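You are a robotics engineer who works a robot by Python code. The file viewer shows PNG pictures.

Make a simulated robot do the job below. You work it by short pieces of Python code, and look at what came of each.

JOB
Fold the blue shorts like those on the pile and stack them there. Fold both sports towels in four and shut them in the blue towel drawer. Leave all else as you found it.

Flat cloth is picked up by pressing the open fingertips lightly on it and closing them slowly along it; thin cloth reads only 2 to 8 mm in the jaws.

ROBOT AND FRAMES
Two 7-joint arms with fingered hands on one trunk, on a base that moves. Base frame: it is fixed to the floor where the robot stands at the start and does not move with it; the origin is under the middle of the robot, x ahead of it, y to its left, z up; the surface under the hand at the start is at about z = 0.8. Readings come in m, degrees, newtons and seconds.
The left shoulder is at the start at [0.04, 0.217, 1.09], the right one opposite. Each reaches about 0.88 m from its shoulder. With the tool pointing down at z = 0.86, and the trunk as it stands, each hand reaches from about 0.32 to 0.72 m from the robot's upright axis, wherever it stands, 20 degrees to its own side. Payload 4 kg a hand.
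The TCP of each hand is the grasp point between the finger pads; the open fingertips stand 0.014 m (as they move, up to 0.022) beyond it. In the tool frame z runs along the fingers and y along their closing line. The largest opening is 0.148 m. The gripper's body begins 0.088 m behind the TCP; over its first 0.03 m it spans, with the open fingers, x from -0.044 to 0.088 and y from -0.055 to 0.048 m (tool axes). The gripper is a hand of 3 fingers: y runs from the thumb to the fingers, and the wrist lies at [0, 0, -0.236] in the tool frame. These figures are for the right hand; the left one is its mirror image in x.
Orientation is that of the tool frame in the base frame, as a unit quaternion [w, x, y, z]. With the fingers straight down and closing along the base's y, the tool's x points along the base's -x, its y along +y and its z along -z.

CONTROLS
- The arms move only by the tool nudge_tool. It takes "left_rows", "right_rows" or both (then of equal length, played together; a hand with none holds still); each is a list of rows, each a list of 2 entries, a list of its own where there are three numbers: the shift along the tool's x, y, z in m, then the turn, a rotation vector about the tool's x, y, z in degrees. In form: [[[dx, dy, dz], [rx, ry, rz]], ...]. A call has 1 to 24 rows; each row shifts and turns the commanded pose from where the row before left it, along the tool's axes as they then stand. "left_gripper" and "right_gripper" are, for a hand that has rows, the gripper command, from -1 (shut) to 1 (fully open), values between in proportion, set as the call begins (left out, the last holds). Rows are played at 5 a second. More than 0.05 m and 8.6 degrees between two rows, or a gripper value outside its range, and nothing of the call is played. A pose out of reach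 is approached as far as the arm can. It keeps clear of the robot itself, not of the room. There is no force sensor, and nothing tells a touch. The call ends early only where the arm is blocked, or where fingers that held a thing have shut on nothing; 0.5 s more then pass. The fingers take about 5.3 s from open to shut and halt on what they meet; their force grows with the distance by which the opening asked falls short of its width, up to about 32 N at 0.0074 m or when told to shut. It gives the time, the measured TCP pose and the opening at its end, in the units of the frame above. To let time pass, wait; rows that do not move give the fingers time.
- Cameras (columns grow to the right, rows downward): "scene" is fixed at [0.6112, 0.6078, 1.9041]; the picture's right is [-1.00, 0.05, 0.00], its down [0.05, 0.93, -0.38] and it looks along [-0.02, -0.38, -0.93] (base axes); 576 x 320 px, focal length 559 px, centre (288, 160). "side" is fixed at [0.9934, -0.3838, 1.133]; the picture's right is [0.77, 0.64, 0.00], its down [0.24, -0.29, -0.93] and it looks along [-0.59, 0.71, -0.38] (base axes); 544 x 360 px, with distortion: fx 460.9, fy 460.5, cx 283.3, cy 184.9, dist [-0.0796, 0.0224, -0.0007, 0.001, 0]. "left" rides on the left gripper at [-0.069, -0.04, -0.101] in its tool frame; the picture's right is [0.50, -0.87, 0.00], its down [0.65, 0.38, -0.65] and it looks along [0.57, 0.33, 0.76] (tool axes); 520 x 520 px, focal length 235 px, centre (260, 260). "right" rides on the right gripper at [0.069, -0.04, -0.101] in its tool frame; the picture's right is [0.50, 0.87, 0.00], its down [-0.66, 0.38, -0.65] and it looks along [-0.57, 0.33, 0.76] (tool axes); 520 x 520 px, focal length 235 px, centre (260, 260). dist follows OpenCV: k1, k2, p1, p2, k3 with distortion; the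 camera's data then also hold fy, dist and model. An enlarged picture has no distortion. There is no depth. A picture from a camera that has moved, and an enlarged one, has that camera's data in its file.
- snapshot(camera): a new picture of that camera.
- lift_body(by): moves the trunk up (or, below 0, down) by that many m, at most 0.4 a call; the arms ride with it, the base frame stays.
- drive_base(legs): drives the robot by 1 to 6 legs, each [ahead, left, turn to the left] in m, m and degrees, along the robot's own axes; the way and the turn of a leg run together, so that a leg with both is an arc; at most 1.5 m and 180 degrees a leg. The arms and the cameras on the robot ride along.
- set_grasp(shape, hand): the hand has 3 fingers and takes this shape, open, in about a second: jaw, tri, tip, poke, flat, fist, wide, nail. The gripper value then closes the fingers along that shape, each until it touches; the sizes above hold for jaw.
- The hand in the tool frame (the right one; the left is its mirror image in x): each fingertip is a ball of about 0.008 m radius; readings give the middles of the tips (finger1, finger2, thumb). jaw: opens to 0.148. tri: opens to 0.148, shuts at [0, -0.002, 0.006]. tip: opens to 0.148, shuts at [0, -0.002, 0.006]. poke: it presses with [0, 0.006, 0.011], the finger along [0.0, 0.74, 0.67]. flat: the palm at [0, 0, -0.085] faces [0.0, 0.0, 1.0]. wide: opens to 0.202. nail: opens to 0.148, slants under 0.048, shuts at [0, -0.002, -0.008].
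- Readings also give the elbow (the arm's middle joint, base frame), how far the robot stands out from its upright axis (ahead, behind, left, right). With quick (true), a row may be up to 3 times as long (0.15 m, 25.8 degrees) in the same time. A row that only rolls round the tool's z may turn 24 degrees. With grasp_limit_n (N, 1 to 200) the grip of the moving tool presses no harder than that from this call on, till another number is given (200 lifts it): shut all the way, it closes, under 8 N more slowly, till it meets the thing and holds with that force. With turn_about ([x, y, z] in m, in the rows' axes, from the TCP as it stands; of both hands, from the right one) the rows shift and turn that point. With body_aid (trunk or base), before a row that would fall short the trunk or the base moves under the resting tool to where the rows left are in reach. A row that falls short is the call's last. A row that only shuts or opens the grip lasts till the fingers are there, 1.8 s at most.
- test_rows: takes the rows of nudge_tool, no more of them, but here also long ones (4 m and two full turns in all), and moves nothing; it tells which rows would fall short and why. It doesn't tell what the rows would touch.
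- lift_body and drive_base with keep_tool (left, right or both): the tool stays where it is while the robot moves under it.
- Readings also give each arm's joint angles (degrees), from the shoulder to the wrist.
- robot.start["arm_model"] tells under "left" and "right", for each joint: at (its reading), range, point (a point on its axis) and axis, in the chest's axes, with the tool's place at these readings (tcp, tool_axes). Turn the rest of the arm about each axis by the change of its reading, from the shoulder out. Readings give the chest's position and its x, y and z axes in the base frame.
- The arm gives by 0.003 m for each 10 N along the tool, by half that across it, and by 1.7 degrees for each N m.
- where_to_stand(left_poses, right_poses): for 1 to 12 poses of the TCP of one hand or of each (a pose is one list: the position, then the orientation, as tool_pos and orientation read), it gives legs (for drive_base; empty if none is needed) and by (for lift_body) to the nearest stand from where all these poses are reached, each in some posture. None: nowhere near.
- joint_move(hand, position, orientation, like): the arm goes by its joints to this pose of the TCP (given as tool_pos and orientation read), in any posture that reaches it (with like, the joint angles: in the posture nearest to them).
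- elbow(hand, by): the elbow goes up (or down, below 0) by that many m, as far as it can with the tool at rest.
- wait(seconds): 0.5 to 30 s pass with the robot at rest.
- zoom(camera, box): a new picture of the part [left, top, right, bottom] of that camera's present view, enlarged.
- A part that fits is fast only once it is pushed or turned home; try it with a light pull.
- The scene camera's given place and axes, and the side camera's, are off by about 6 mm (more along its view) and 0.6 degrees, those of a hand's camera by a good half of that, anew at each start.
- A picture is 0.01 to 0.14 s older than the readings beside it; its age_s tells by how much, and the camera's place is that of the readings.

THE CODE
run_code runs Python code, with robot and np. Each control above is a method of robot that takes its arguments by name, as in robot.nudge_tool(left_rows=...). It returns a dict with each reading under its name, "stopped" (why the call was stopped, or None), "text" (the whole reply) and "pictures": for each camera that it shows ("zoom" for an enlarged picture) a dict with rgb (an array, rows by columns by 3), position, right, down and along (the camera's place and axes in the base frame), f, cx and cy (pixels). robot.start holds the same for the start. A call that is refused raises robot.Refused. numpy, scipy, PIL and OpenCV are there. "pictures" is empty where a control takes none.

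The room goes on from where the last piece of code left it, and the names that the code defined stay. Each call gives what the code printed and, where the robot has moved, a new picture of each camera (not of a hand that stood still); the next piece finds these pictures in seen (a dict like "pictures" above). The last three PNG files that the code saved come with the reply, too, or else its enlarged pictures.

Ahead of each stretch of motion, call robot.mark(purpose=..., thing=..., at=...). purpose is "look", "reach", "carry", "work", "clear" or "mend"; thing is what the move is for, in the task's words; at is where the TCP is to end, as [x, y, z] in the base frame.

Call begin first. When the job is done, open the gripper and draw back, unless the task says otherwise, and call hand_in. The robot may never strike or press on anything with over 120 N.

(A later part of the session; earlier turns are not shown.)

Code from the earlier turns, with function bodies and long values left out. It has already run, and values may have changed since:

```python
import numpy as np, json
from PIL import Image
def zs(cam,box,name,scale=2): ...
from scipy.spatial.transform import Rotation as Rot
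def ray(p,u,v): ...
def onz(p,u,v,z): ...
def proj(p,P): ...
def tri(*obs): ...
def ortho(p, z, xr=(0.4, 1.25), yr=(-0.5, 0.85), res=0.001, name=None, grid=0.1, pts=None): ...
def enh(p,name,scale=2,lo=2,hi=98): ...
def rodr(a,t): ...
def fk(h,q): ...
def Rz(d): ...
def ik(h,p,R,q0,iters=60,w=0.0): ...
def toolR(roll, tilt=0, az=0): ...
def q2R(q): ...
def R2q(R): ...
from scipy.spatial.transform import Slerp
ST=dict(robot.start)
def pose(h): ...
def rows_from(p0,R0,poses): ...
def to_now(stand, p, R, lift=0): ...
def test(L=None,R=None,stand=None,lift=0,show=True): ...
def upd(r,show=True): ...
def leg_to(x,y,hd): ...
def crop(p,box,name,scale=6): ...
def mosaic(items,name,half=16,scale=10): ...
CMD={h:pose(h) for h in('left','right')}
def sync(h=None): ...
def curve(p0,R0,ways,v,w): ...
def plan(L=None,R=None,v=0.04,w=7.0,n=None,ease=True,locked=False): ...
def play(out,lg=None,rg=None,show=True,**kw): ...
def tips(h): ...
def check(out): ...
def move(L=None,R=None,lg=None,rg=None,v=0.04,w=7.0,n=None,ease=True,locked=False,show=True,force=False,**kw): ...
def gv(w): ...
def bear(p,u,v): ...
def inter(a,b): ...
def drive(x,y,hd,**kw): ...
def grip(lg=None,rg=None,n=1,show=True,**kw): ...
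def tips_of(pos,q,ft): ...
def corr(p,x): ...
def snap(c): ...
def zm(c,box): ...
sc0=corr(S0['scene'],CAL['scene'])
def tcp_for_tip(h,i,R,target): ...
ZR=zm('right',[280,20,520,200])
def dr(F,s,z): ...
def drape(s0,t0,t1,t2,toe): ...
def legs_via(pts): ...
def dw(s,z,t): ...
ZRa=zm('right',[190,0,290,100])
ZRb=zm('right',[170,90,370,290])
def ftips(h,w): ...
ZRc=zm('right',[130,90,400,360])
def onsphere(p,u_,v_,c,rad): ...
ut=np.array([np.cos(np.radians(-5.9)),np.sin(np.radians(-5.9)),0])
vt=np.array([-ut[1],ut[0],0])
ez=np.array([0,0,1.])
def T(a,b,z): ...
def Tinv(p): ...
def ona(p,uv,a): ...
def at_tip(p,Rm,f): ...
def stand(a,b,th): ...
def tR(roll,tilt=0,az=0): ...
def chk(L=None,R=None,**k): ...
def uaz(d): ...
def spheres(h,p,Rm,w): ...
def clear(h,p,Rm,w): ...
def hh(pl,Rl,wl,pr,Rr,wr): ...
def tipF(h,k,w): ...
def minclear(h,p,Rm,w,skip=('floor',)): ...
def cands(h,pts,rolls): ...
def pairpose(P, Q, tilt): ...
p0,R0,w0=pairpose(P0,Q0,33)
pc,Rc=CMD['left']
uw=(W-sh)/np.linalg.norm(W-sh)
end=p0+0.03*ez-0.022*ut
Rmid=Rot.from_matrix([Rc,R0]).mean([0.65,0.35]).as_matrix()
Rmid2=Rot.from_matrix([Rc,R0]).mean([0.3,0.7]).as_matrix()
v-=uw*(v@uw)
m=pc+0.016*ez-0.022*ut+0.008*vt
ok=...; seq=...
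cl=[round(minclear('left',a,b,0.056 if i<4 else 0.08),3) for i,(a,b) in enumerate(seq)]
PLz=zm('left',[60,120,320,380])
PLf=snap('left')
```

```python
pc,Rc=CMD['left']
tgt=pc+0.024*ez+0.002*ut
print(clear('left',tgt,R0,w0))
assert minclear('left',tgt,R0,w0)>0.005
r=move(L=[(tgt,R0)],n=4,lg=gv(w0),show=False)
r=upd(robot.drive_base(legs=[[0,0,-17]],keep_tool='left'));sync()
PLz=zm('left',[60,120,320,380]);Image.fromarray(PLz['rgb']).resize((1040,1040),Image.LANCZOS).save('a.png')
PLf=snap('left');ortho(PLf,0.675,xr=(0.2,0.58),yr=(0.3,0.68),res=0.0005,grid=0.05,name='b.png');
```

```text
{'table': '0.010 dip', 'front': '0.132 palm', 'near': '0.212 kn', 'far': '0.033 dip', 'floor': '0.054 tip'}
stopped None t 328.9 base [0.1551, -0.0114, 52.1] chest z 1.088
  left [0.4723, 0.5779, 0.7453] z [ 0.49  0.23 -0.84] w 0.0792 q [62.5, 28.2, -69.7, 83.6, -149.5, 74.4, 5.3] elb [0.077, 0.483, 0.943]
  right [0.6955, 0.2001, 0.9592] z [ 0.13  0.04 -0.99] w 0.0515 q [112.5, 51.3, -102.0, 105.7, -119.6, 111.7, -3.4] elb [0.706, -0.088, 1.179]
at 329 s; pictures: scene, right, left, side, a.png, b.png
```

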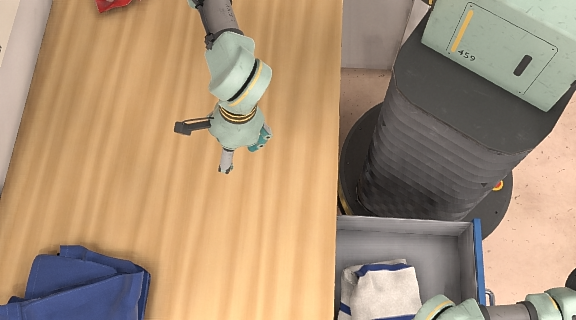

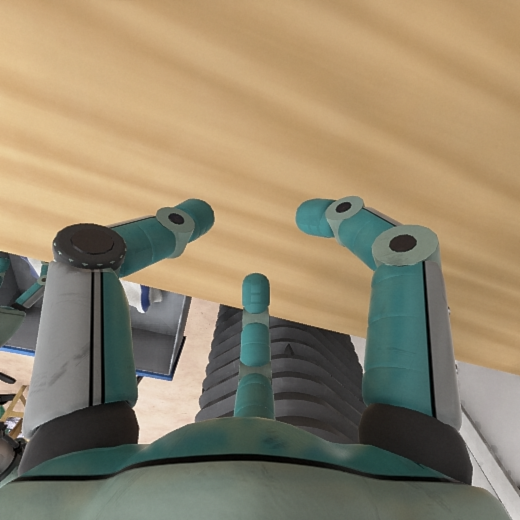

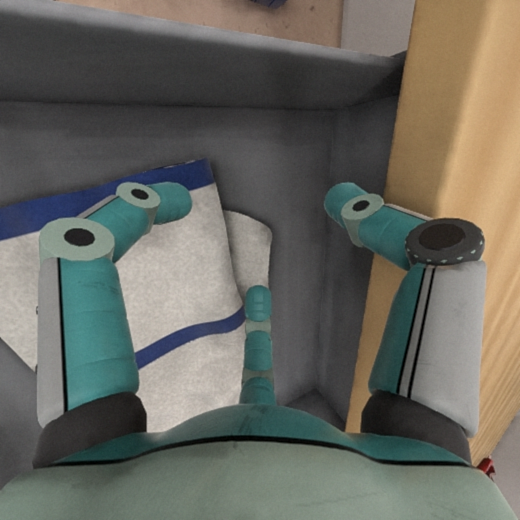

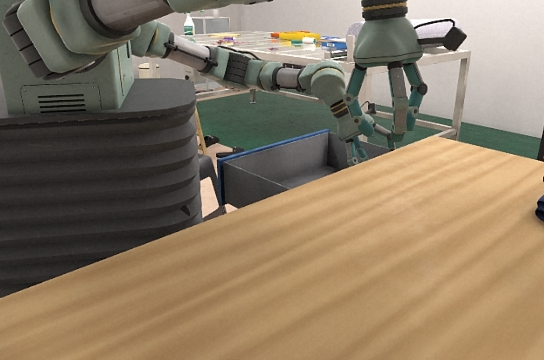

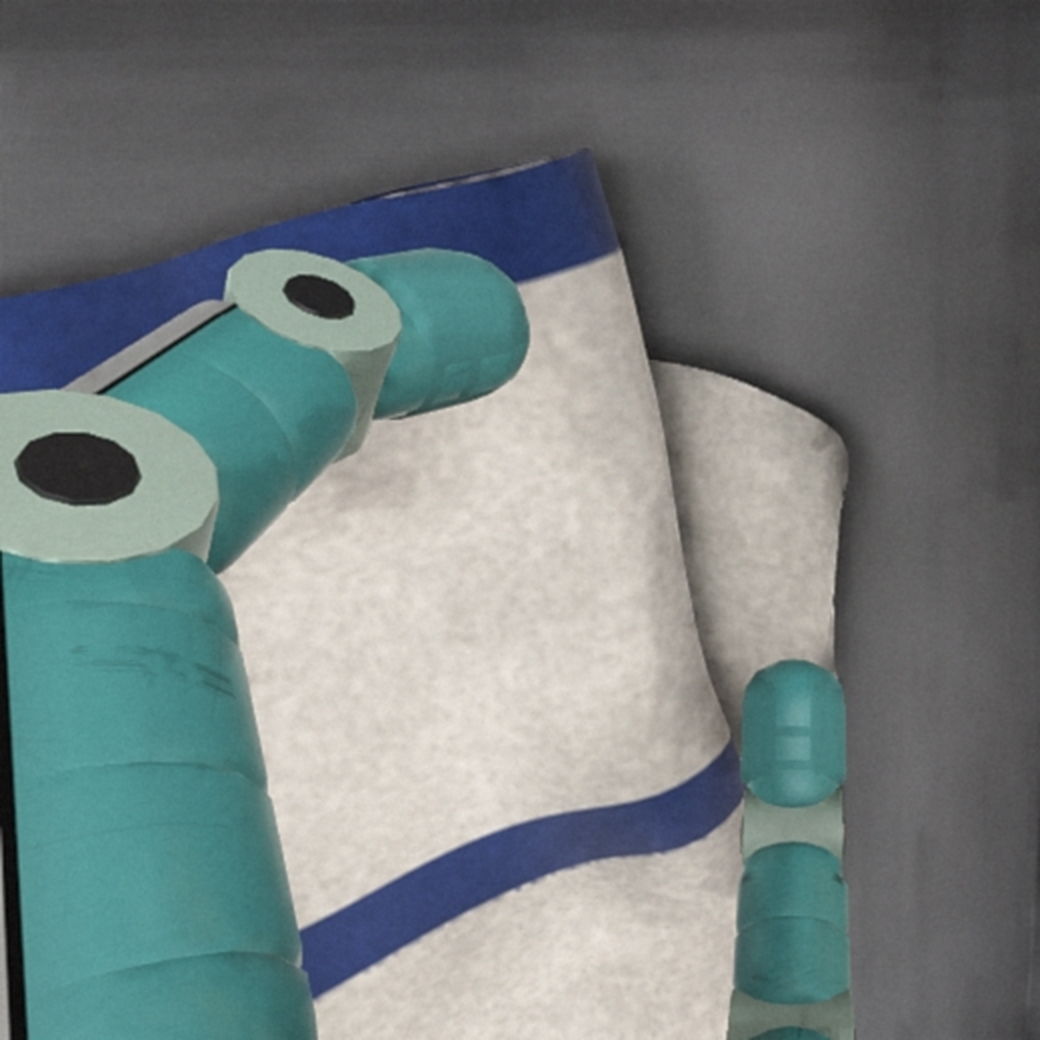

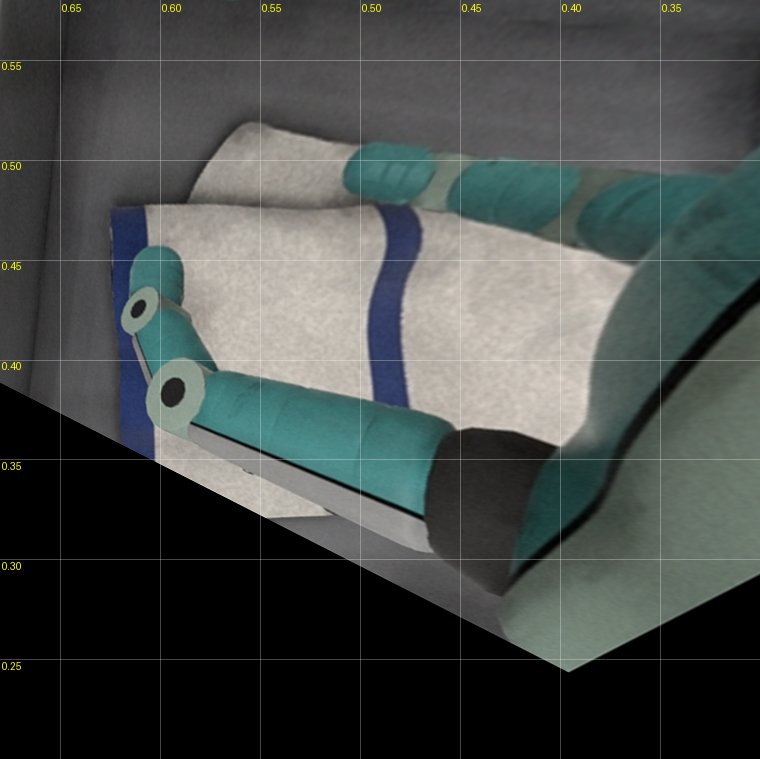

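```python
zc=0.6728
P0=np.array([0.499,0.531,zc]);Q0=np.array([0.459,0.611,zc]);P1=np.array([0.495,0.563,zc]);Q1=np.array([0.489,0.612,zc])
path=[pairpose(P0+(P1-P0)*s,Q0+(Q1-Q0)*s,33) for s in np.linspace(0,1,5)]
p0,R0,w0=path[0]
app=[(p0+0.018*ez-0.008*ut,R0),(p0,R0)]
cl=[round(minclear('left',a,b,w0),3) for a,b in app]+[round(minclear('left',a,b,c),3) for a,b,c in path];print(cl,w0,path[-1][2])
assert min(cl)>0.005
robot.mark(purpose='mend',thing='white sports towel',at=path[-1][0].round(3).tolist())
r=move(L=app,n=6,lg=gv(w0))
r=move(L=[(a,b) for a,b,c in path[1:]],n=8,ease=False,lg=gv(path[-1][2]))
PLz=zm('left',[60,120,360,420]);Image.fromarray(PLz['rgb']).resize((1040,1040),Image.LANCZOS).save('a.png')
PLf=snap('left');ortho(PLf,0.675,xr=(0.2,0.58),yr=(0.3,0.68),res=0.0005,grid=0.05,name='b.png');
zs('scene',[320,230,480,320],'c.png',2)
```

```text
[0.004, 0.008, 0.008, 0.011, 0.014, 0.014, 0.012] 0.08727955589886441 0.04100292390161525
Traceback (most recent call last):
  File "code137", line 8, in <module>
    assert min(cl)>0.005
           ^^^^^^^^^^^^^
AssertionError
at 329 s; pictures: none, as the robot has not moved
```

```python
app=[(p0+0.018*ez-0.016*ut,R0),(p0,R0)]
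out=plan(app,n=6);cl=[round(minclear('left',a,b,w0),3) for a,b in out['left']];print(cl)
assert min(cl)>0.004
robot.mark(purpose='mend',thing='white sports towel',at=path[-1][0].round(3).tolist())
r=move(L=app,n=6,lg=gv(w0))
r=move(L=[(a,b) for a,b,c in path[1:]],n=8,ease=False,lg=gv(path[-1][2]))
PLz=zm('left',[60,120,360,420]);Image.fromarray(PLz['rgb']).resize((1040,1040),Image.LANCZOS).save('a.png')
PLf=snap('left');ortho(PLf,0.675,xr=(0.2,0.58),yr=(0.3,0.68),res=0.0005,grid=0.05,name='b.png');
zs('scene',[320,230,480,320],'c.png',2)
```

```text
[0.008, 0.007, 0.011, 0.01, 0.007, 0.008]
stopped None t 330.7 base [0.1551, -0.0114, 52.2] chest z 1.088
  left [0.4948, 0.5794, 0.695] z [ 0.48  0.24 -0.84] w 0.0864 q [59.1, 22.3, -69.6, 73.1, -150.7, 67.8, 5.1] elb [0.106, 0.464, 0.919]
  right [0.6952, 0.1999, 0.9595] z [ 0.13  0.04 -0.99] w 0.0515 q [112.5, 51.3, -102.0, 105.6, -119.6, 111.7, -3.4] elb [0.706, -0.088, 1.179]
  err left [-0.6  0.2  3.1] deg 0.5 tips [[0.4597, 0.6113, 0.6769], [0.4986, 0.5321, 0.6767], [0.5373, 0.6006, 0.7178]]
stopped None t 332.9 base [0.1551, -0.0114, 52.2] chest z 1.088
  left [0.5013, 0.5885, 0.6887] z [ 0.54  0.07 -0.84] w 0.0418 q [61.0, 21.4, -69.0, 61.0, -128.2, 60.9, -28.4] elb [0.114, 0.466, 0.928]
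  right [0.6955, 0.1998, 0.9594] z [ 0.13  0.04 -0.99] w 0.0515 q [112.5, 51.3, -102.0, 105.6, -119.6, 111.7, -3.4] elb [0.706, -0.088, 1.179]
  err left [ 0.7 -0.1  3.1] deg 0.3 tips [[0.4898, 0.6131, 0.6762], [0.4966, 0.5605, 0.674], [0.529, 0.5918, 0.6996]]
at 333 s; pictures: scene, left, side, a.png, b.png, c.png
```

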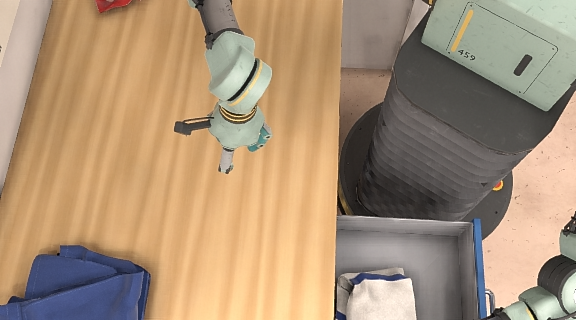

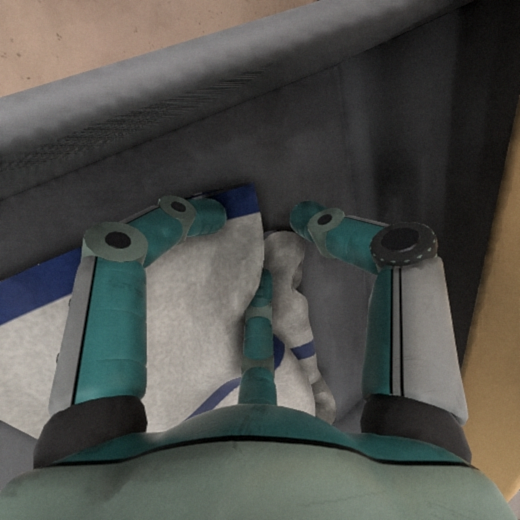

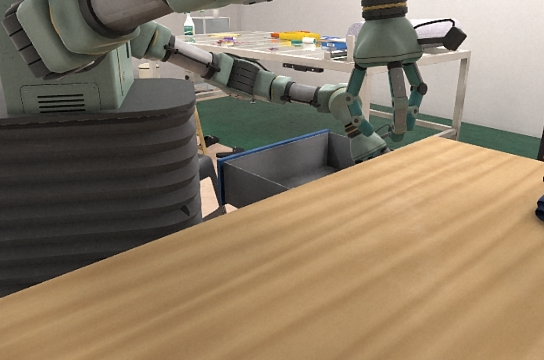

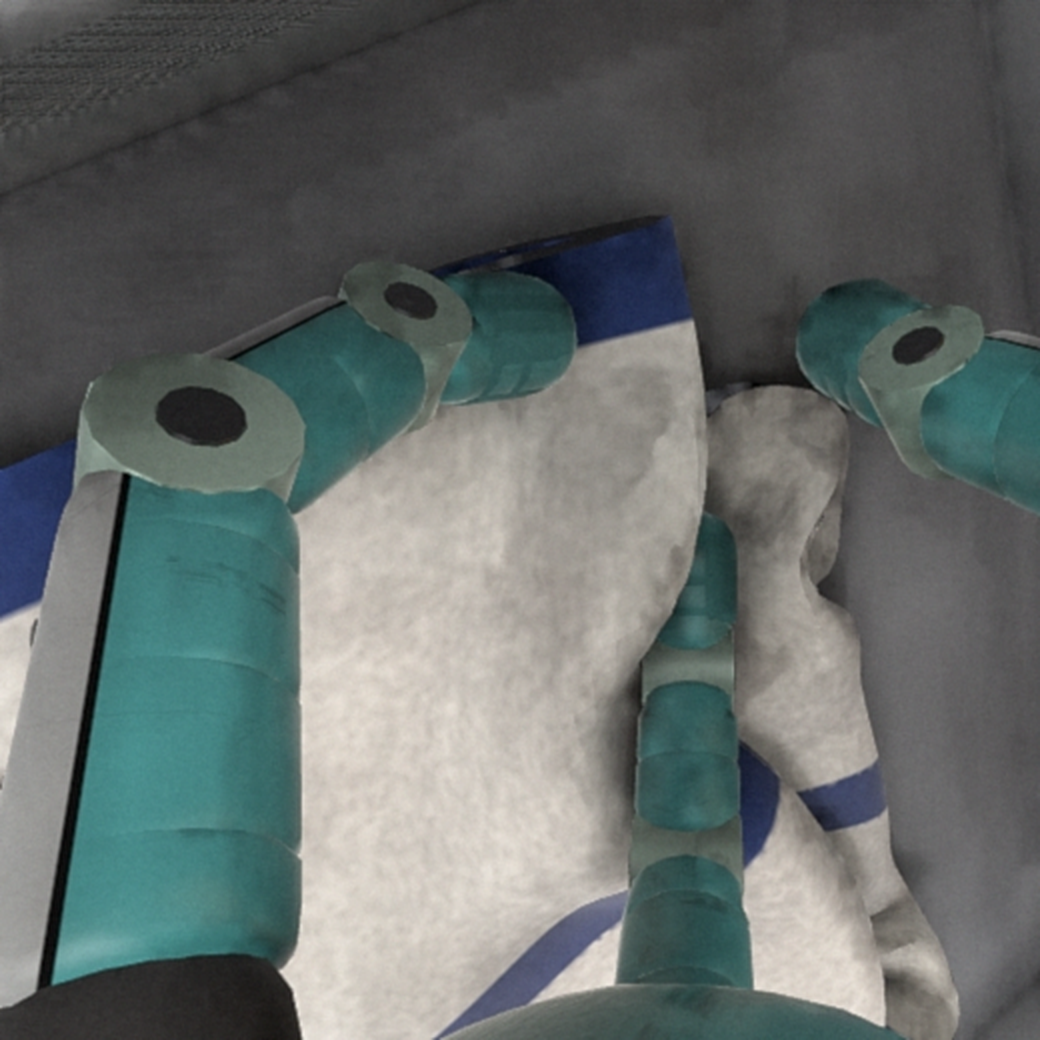

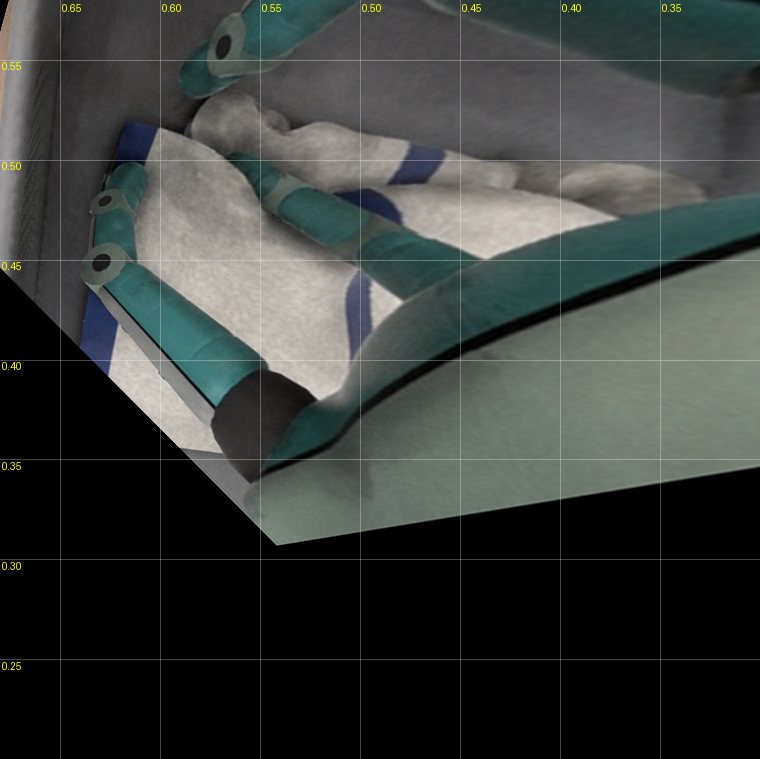

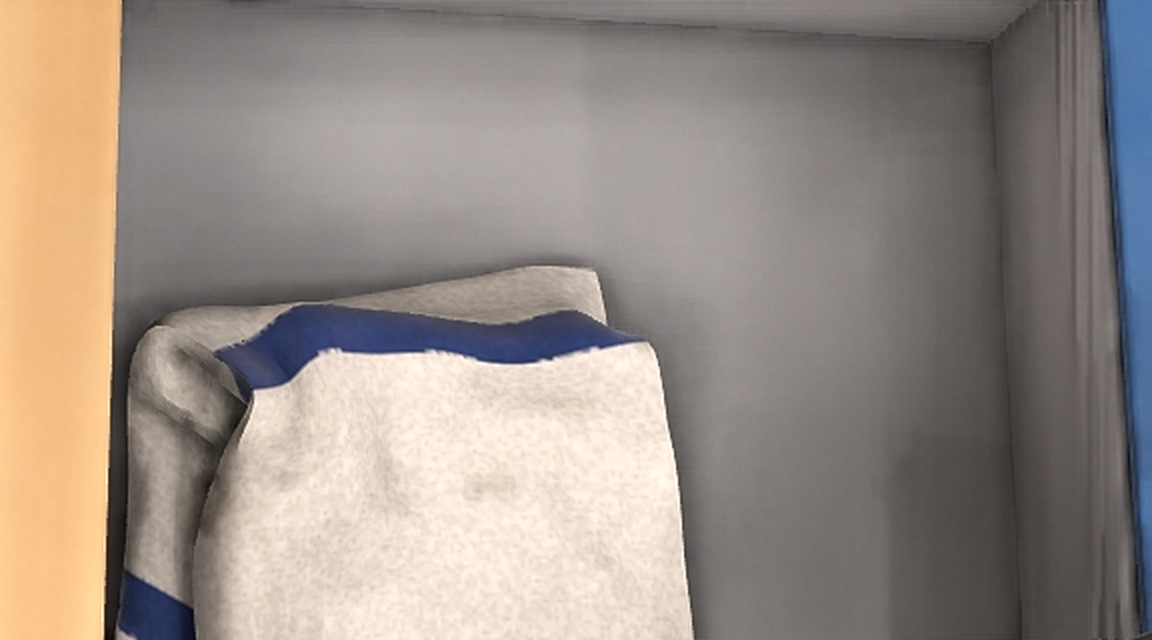

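```python
pc,Rc=CMD['left']
L=[(pc+0.018*ez-0.008*ut,Rc),(pc+0.06*ez-0.035*ut-0.005*vt,Rc),(T(-0.13,0.52,0.88),tR(125,18,15))]
out=plan(L,v=0.025);cl=[round(minclear('left',a,b,0.042),3) for a,b in out['left']];print(cl)
assert min(cl)>0.003
robot.mark(purpose='clear',thing='white sports towel',at=L[-1][0].round(3).tolist())
r=move(L,v=0.025)
PLf=snap('left');ortho(PLf,0.678,xr=(0.25,0.6),yr=(0.32,0.7),res=0.0005,grid=0.05,name='b.png')
zs('left',[130,40,430,340],'a.png',2)
```

```text
[0.012, 0.012, 0.016, 0.02, 0.032, 0.045, 0.064, 0.085, 0.101, 0.117, 0.125]
stopped None t 336.3 base [0.1551, -0.0114, 52.2] chest z 1.088
  left [0.3986, 0.5307, 0.8799] z [ 0.3   0.05 -0.95] w 0.0418 q [82.2, 35.7, -74.4, 96.0, -131.7, 101.5, 4.1] elb [0.049, 0.517, 1.054]
  right [0.6953, 0.2003, 0.9593] z [ 0.13  0.04 -0.99] w 0.0515 q [112.5, 51.3, -102.0, 105.7, -119.6, 111.7, -3.4] elb [0.706, -0.088, 1.179]
  err left [ 0.5  0.1 -0.1] deg 0.2 tips [[0.3764, 0.5455, 0.867], [0.4013, 0.5028, 0.8727], [0.4247, 0.5451, 0.8826]]
at 336 s; pictures: scene, left, side, b.png, a.png
```

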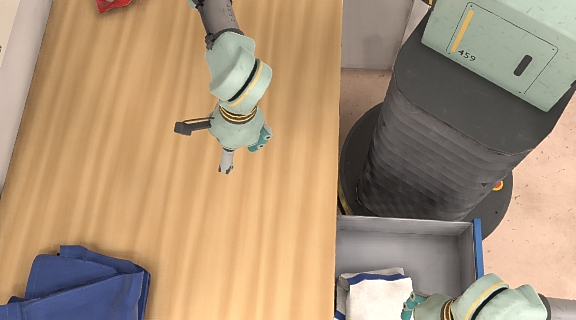

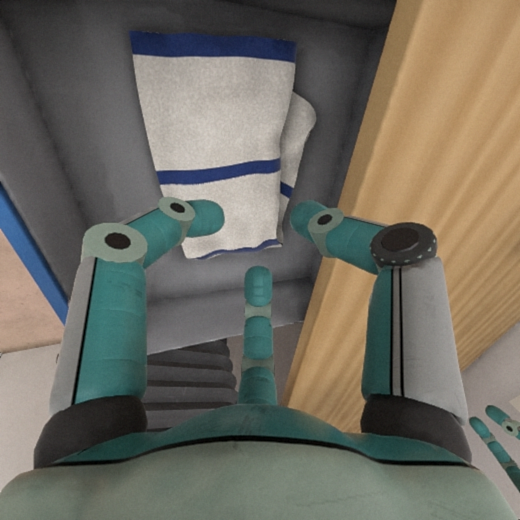

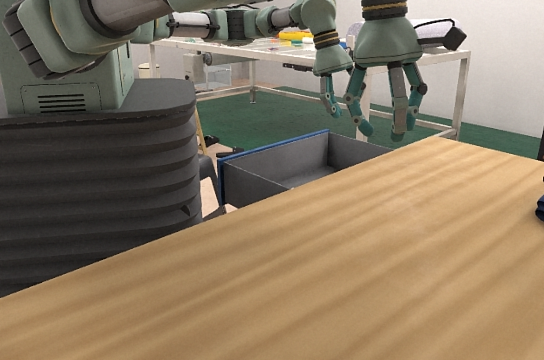

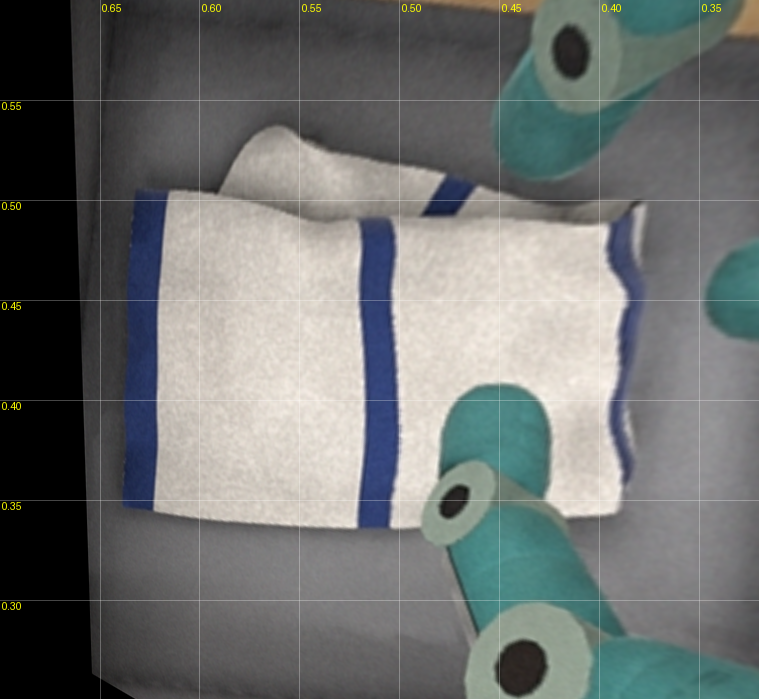

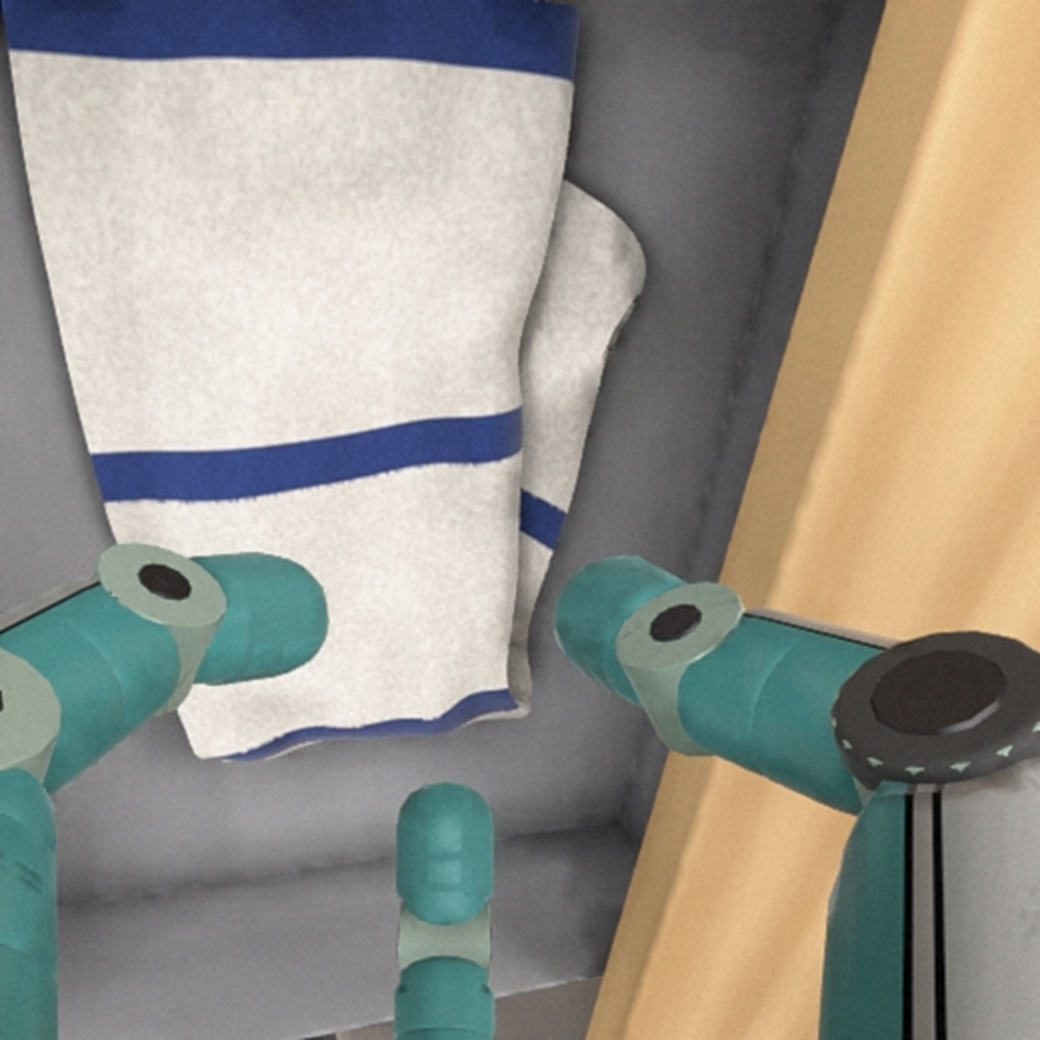

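```python
ims=[np.array(Image.fromarray(p_['rgb']).resize((640,640),Image.LANCZOS)) for p_ in(ZRa,ZRb,ZRc)]
Image.fromarray(np.hstack(ims)).save('a.png')
for p_ in(ZR,ZRa,ZRb,ZRc): print(np.round(p_['position'],3))
zs('scene',[80,0,170,40],'b.png',2)
```

```text
[ 0.716 -0.216  1.232]
[0.784 0.353 1.083]
[0.94  0.283 1.009]
[0.946 0.283 0.965]
at 336 s; pictures: a.png, b.png
```

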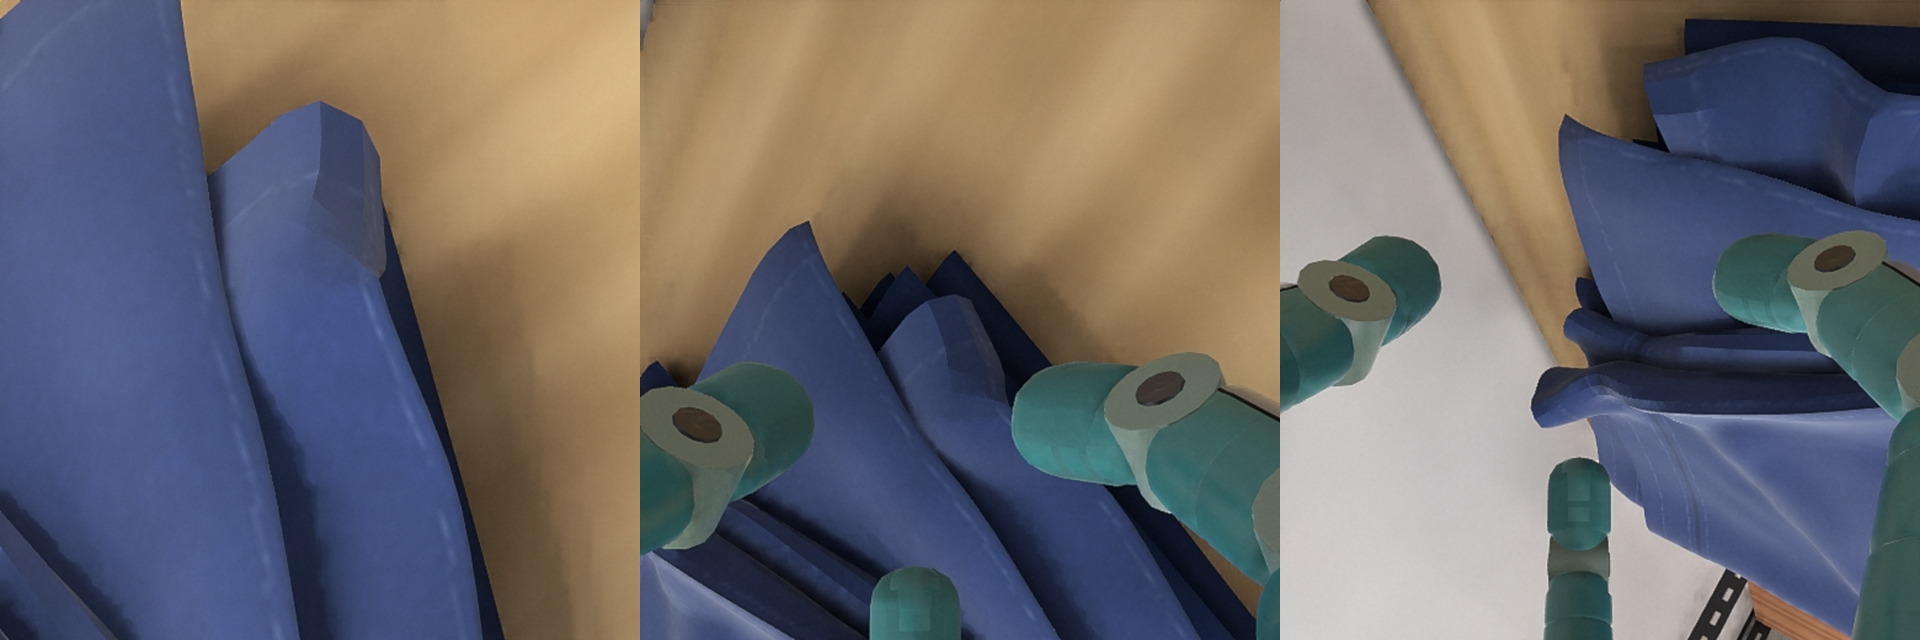

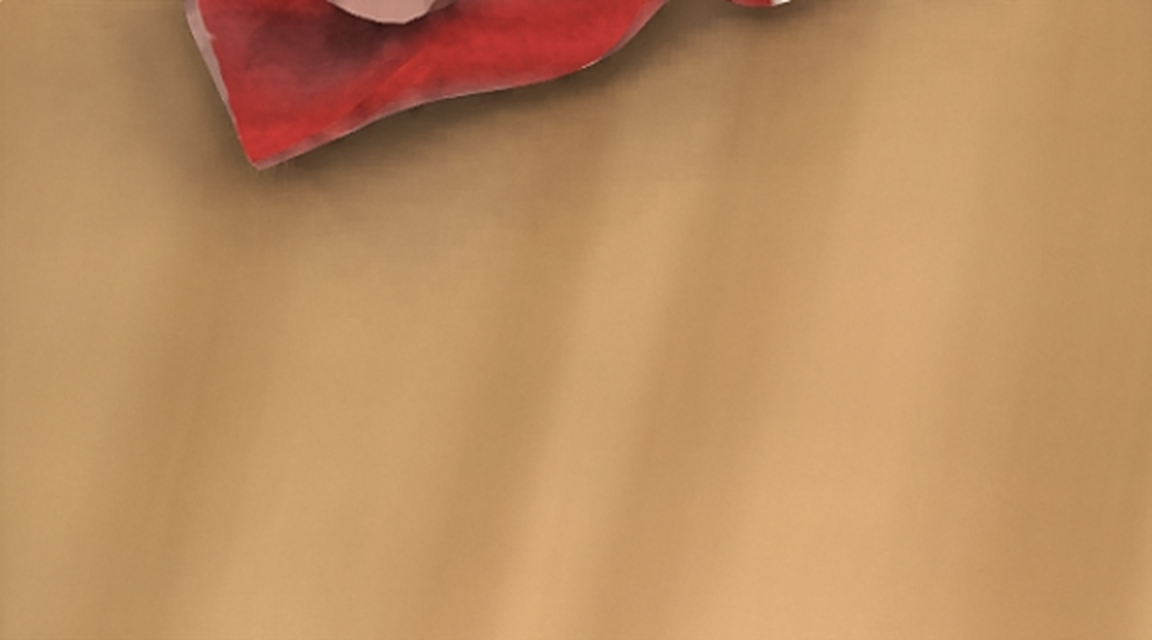

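```python
R=[(T(0.33,0.05,0.96),tR(200,22,-10)),(T(0.44,-0.07,0.93),tR(225,38,-35))]
chk(R=R)
robot.mark(purpose='reach',thing='red sports towel',at=T(0.55,-0.17,0.83).round(3).tolist())
r=move(R=R,v=0.04)
PR1=snap('right');Image.fromarray(PR1['rgb']).resize((1040,1040),Image.LANCZOS).save('a.png')
```

```text
12 every row is in reach
stopped None t 339.8 base [0.1551, -0.0114, 52.2] chest z 1.0888
  left [0.399, 0.5301, 0.8795] z [ 0.3   0.05 -0.95] w 0.0418 q [82.0, 35.7, -74.4, 95.8, -131.8, 101.3, 4.0] elb [0.049, 0.516, 1.054]
  right [0.9046, -0.1143, 0.9302] z [ 0.46 -0.4  -0.79] w 0.0515 q [135.6, 81.8, -136.0, 103.9, -165.3, 127.3, -105.9] elb [0.676, -0.277, 1.126]
  err right [0.1 0.6 0.2] deg 0.2 tips [[0.9371, -0.1083, 0.9386], [0.8938, -0.1467, 0.9319], [0.8917, -0.0959, 0.9054]]
at 340 s; pictures: scene, right, side, a.png
```

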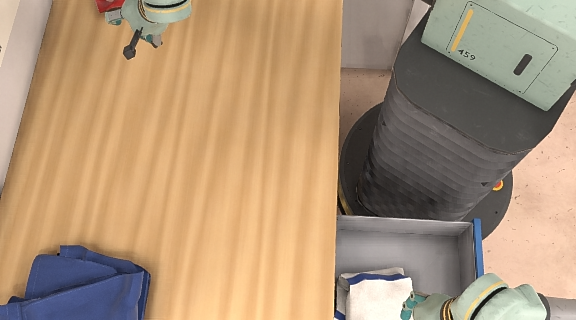

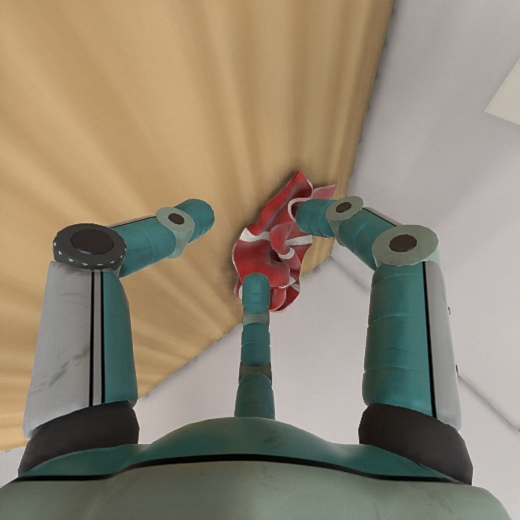

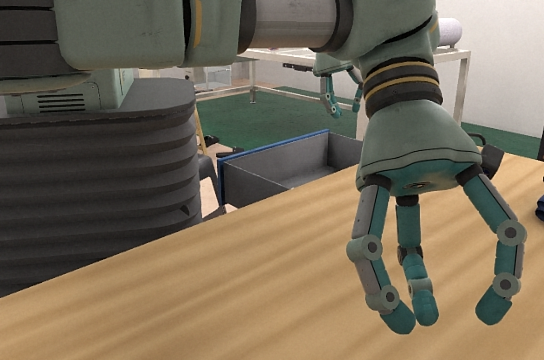

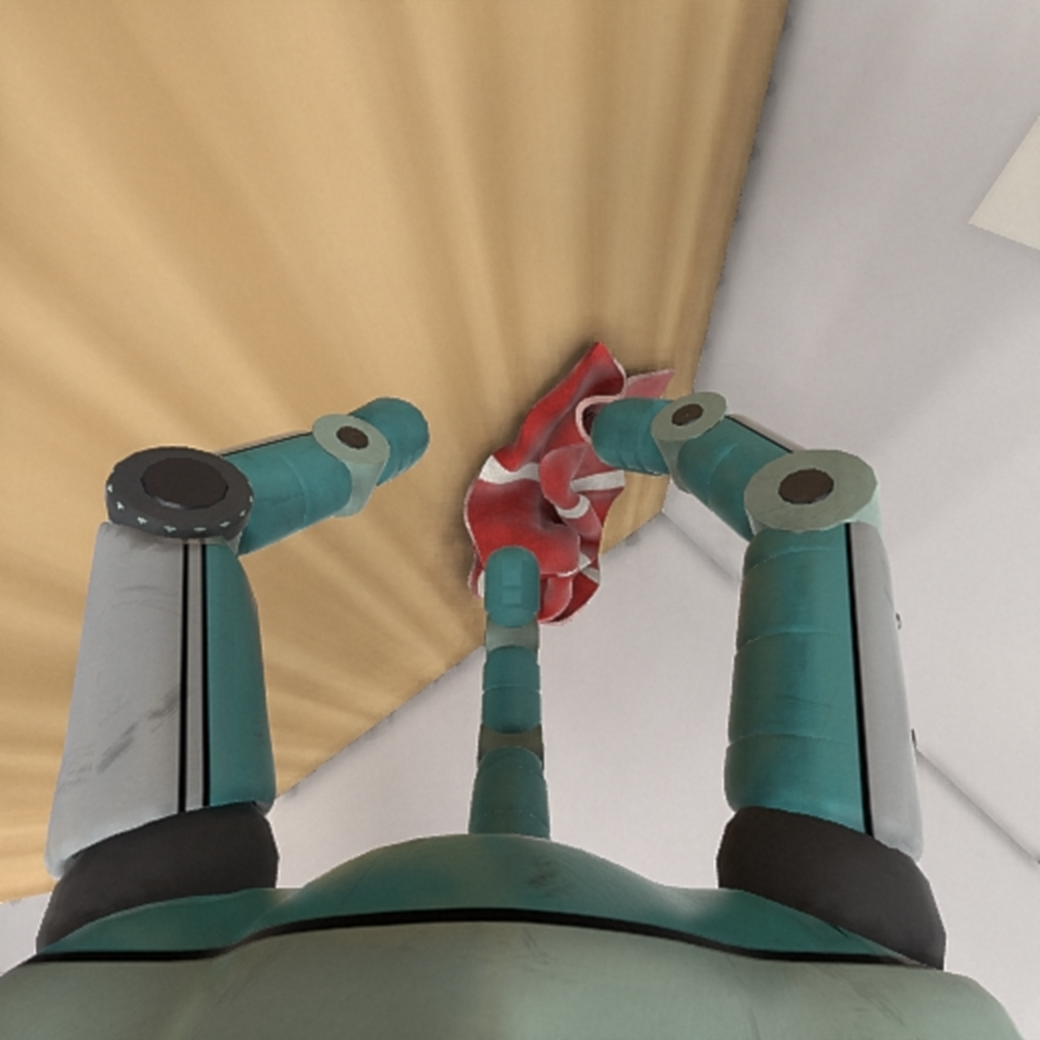

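```python
ZR1=zm('right',[215,160,365,320]);Image.fromarray(ZR1['rgb']).resize((1040,1040),Image.LANCZOS).save('a.png')
Image.fromarray(ZR['rgb']).resize((1040,1040),Image.LANCZOS).save('b.png')
SC0=None
X,e=tri((PR1,598/2,342/2),(sc0,199/2,26/2));print(X.round(4),Tinv(X).round(4),np.round(e,4))
```

```text
[ 1.0309 -0.2415  0.7998] [ 0.5788 -0.1829  0.7998] [0.0013 0.0013]
at 340 s; pictures: a.png, b.png
```

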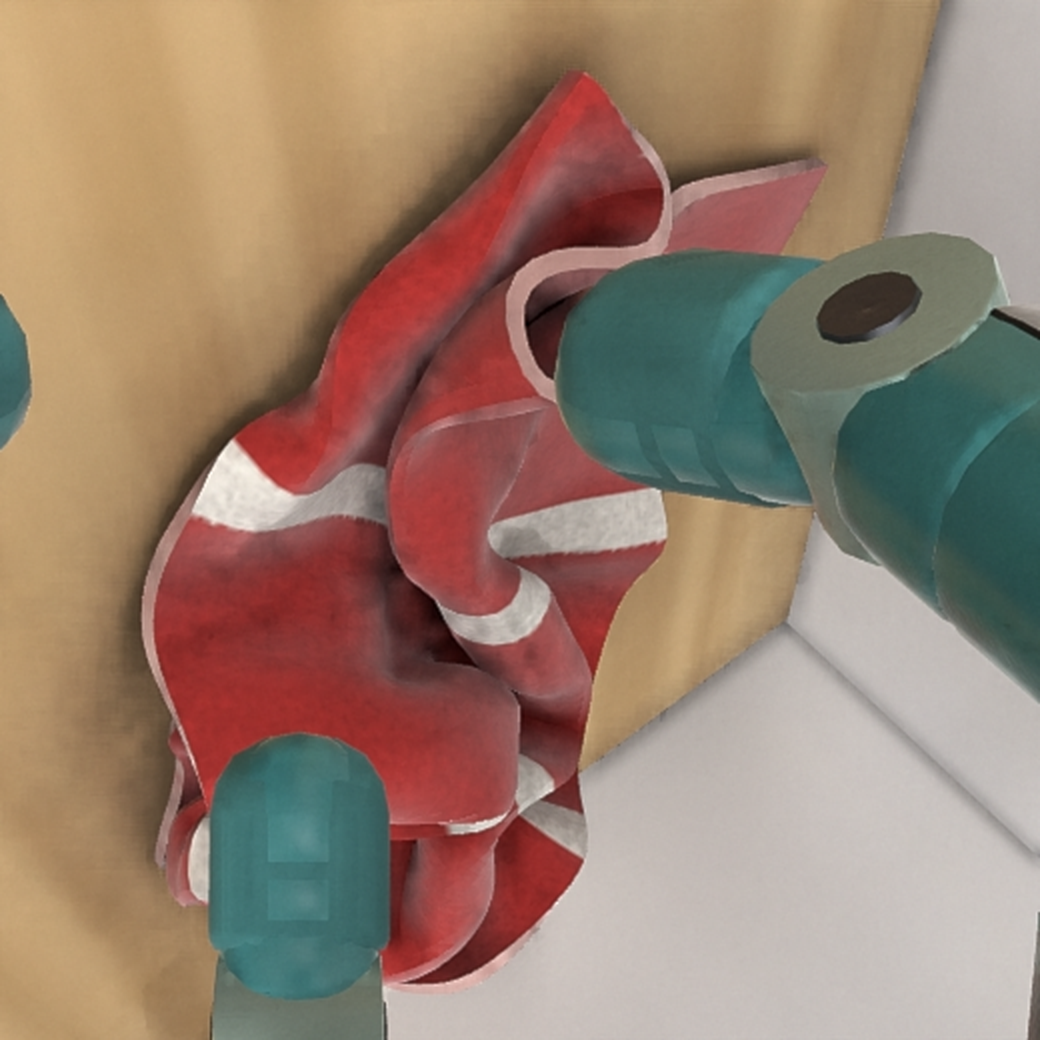

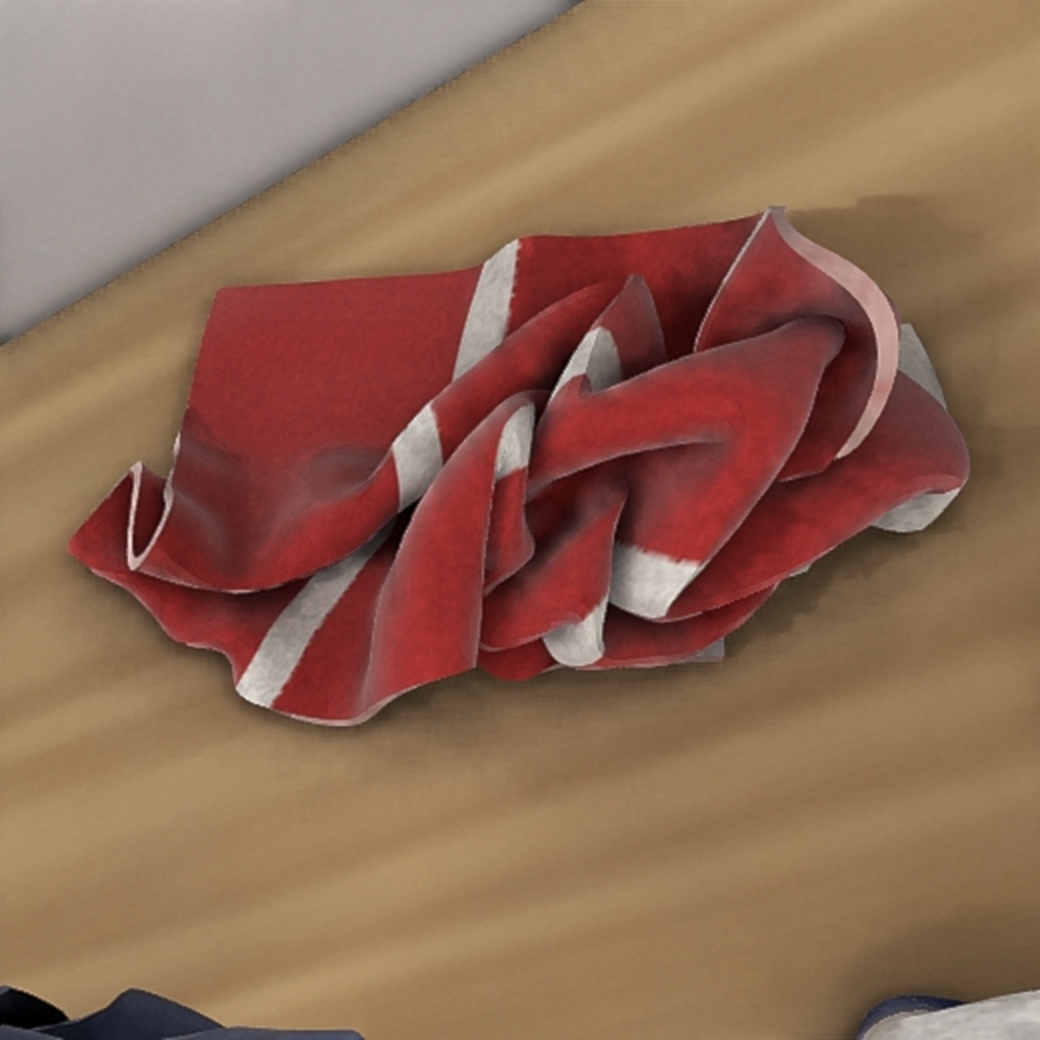

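```python
for nm,u1,u2 in [('A',(68,548),(583,72)),('B',(218,290),(826,165)),('s1a',(238,688),(233,438)),('s1b',(272,708),(193,512)),('wave',(352,724),(147,610)),('wave2',(478,665),(205,800)),('short wave',(133,568),(520,290)),('ridge stripe',(497,470),(447,826)),('ridge1 stripe',(415,455),(495,630))]:
    X,e=tri((ZR,u1[0]/2,u1[1]/2),(ZR1,u2[0]/2,u2[1]/2));print(nm,Tinv(X).round(3),np.round(e,4))
```

```text
A [ 0.568 -0.167  0.817] [0.0024 0.0024]
B [ 0.655 -0.256  0.808] [0.002 0.002]
s1a [ 0.481 -0.214  0.807] [0.0015 0.0015]
s1b [ 0.466 -0.224  0.81 ] [0.0011 0.0011]
wave [ 0.448 -0.25   0.807] [0.0009 0.0009]
wave2 [ 0.437 -0.289  0.835] [0.0025 0.0025]
short wave [ 0.536 -0.19   0.833] [0.0005 0.0005]
ridge stripe [ 0.481 -0.304  0.872] [0.0029 0.0029]
ridge1 stripe [ 0.519 -0.293  0.842] [0.0022 0.0022]
at 340 s; pictures: none, as the robot has not moved
```

```python
RG=tR(163,14,-15);gp=T(0.474,-0.291,0.838)
R=[(T(0.455,-0.22,0.94),tR(180,22,-25)),(gp+0.065*ez-0.012*ut,RG),(gp,RG)]
chk(R=R,v=0.03)
robot.mark(purpose='reach',thing='red sports towel',at=gp.round(3).tolist())
r=move(R=R,v=0.03,rg=gv(0.07))
print(ST['right_elbow'])
zs('right',[110,110,410,410],'a.png',1.7)
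```

```text
13 right hand would fall short: row 2, 3, 4, 5, 6, 7, 8, 9 (row 2: joint 3, 5 at its end (1 is at the shoulder); short by 0.006 m and 2.0 degrees; another posture of the arm reaches the last pose; with body_aid the robot looks for a place from which the rows are in reach)
right hand would fall short: row 2, 3, 4, 5, 6, 7, 8, 9 (row 2: joint 3, 5 at its end (1 is at the shoulder); short by 0.006 m and 2.0 degrees; another posture of the arm reaches the last pose; with body_aid the robot looks for a place from which the rows are in reach)
right fingertips at the last pose, as now bent (base frame): [[0.936, -0.365, 0.839], [0.885, -0.343, 0.825], [0.93, -0.308, 0.833]]
Traceback (most recent call last):
  File "code144", line 6, in <module>
    r=move(R=R,v=0.03,rg=gv(0.07))
  File "code11", line 60, in move
    if not check(out) and not force: raise RuntimeError('not reachable')
                                     ^^^^^^^^^^^^^^^^^^^^^^^^^^^^^^^^^^^
RuntimeError: not reachable
at 340 s; pictures: scene, side
```

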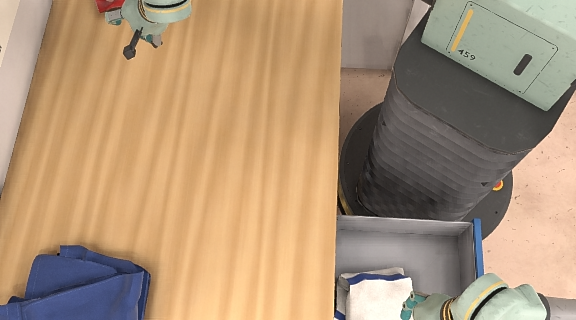

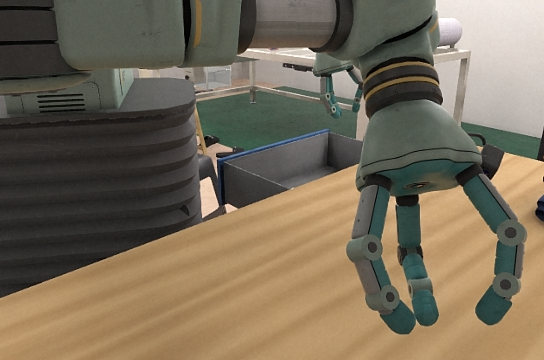

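```python
for nm,wp,RGx in[('a',(T(0.445,-0.14,0.935),tR(190,12,-10)),tR(163,8,10)),('b',(T(0.45,-0.16,0.935),tR(185,10,20)),tR(163,10,25)),('c',(T(0.45,-0.16,0.935),tR(185,15,0)),tR(163,14,0))]:
    R=[wp,(gp+0.075*ez-0.01*ut+0.01*vt,RGx),(gp,RGx)]
    print(nm,end=' ');chk(R=R,v=0.035)
```

```text
a 14 every row is in reach
b 15 every row is in reach
c 14 every row is in reach
at 340 s; pictures: scene, side
```

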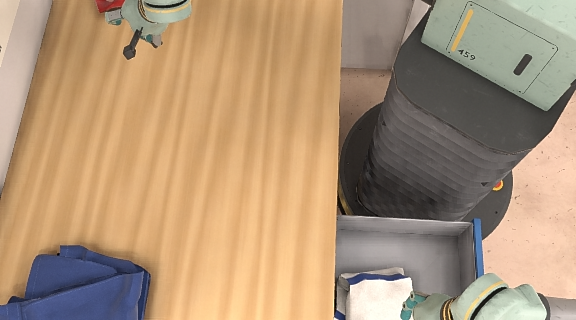

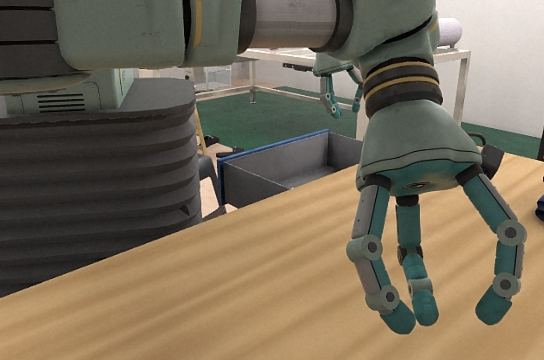

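```python
RG=tR(163,14,0)
R=[(T(0.45,-0.16,0.935),tR(185,15,0)),(gp+0.075*ez-0.01*ut+0.01*vt,RG),(gp,RG)]
robot.mark(purpose='reach',thing='red sports towel',at=gp.round(3).tolist())
r=move(R=R,v=0.035,rg=gv(0.07))
print(ST['right_elbow'])
zs('right',[110,110,410,410],'a.png',1.7)
```

```text
stopped None t 343.0 base [0.1551, -0.0114, 52.1] chest z 1.088
  left [0.3989, 0.53, 0.8797] z [ 0.3   0.05 -0.95] w 0.0418 q [82.0, 35.6, -74.2, 95.6, -131.8, 101.4, 3.7] elb [0.05, 0.516, 1.053]
  right [0.9152, -0.3384, 0.8388] z [ 0.24 -0.02 -0.97] w 0.0702 q [113.3, 109.2, -103.7, 74.5, -135.7, 99.7, -79.9] elb [0.582, -0.392, 1.046]
  err right [-0.4 -0.2  0.8] deg 0.4 tips [[0.9423, -0.3724, 0.8398], [0.8764, -0.3433, 0.8232], [0.9328, -0.2991, 0.8366]]
[0.582, -0.392, 1.046]
at 343 s; pictures: scene, right, side, a.png
```

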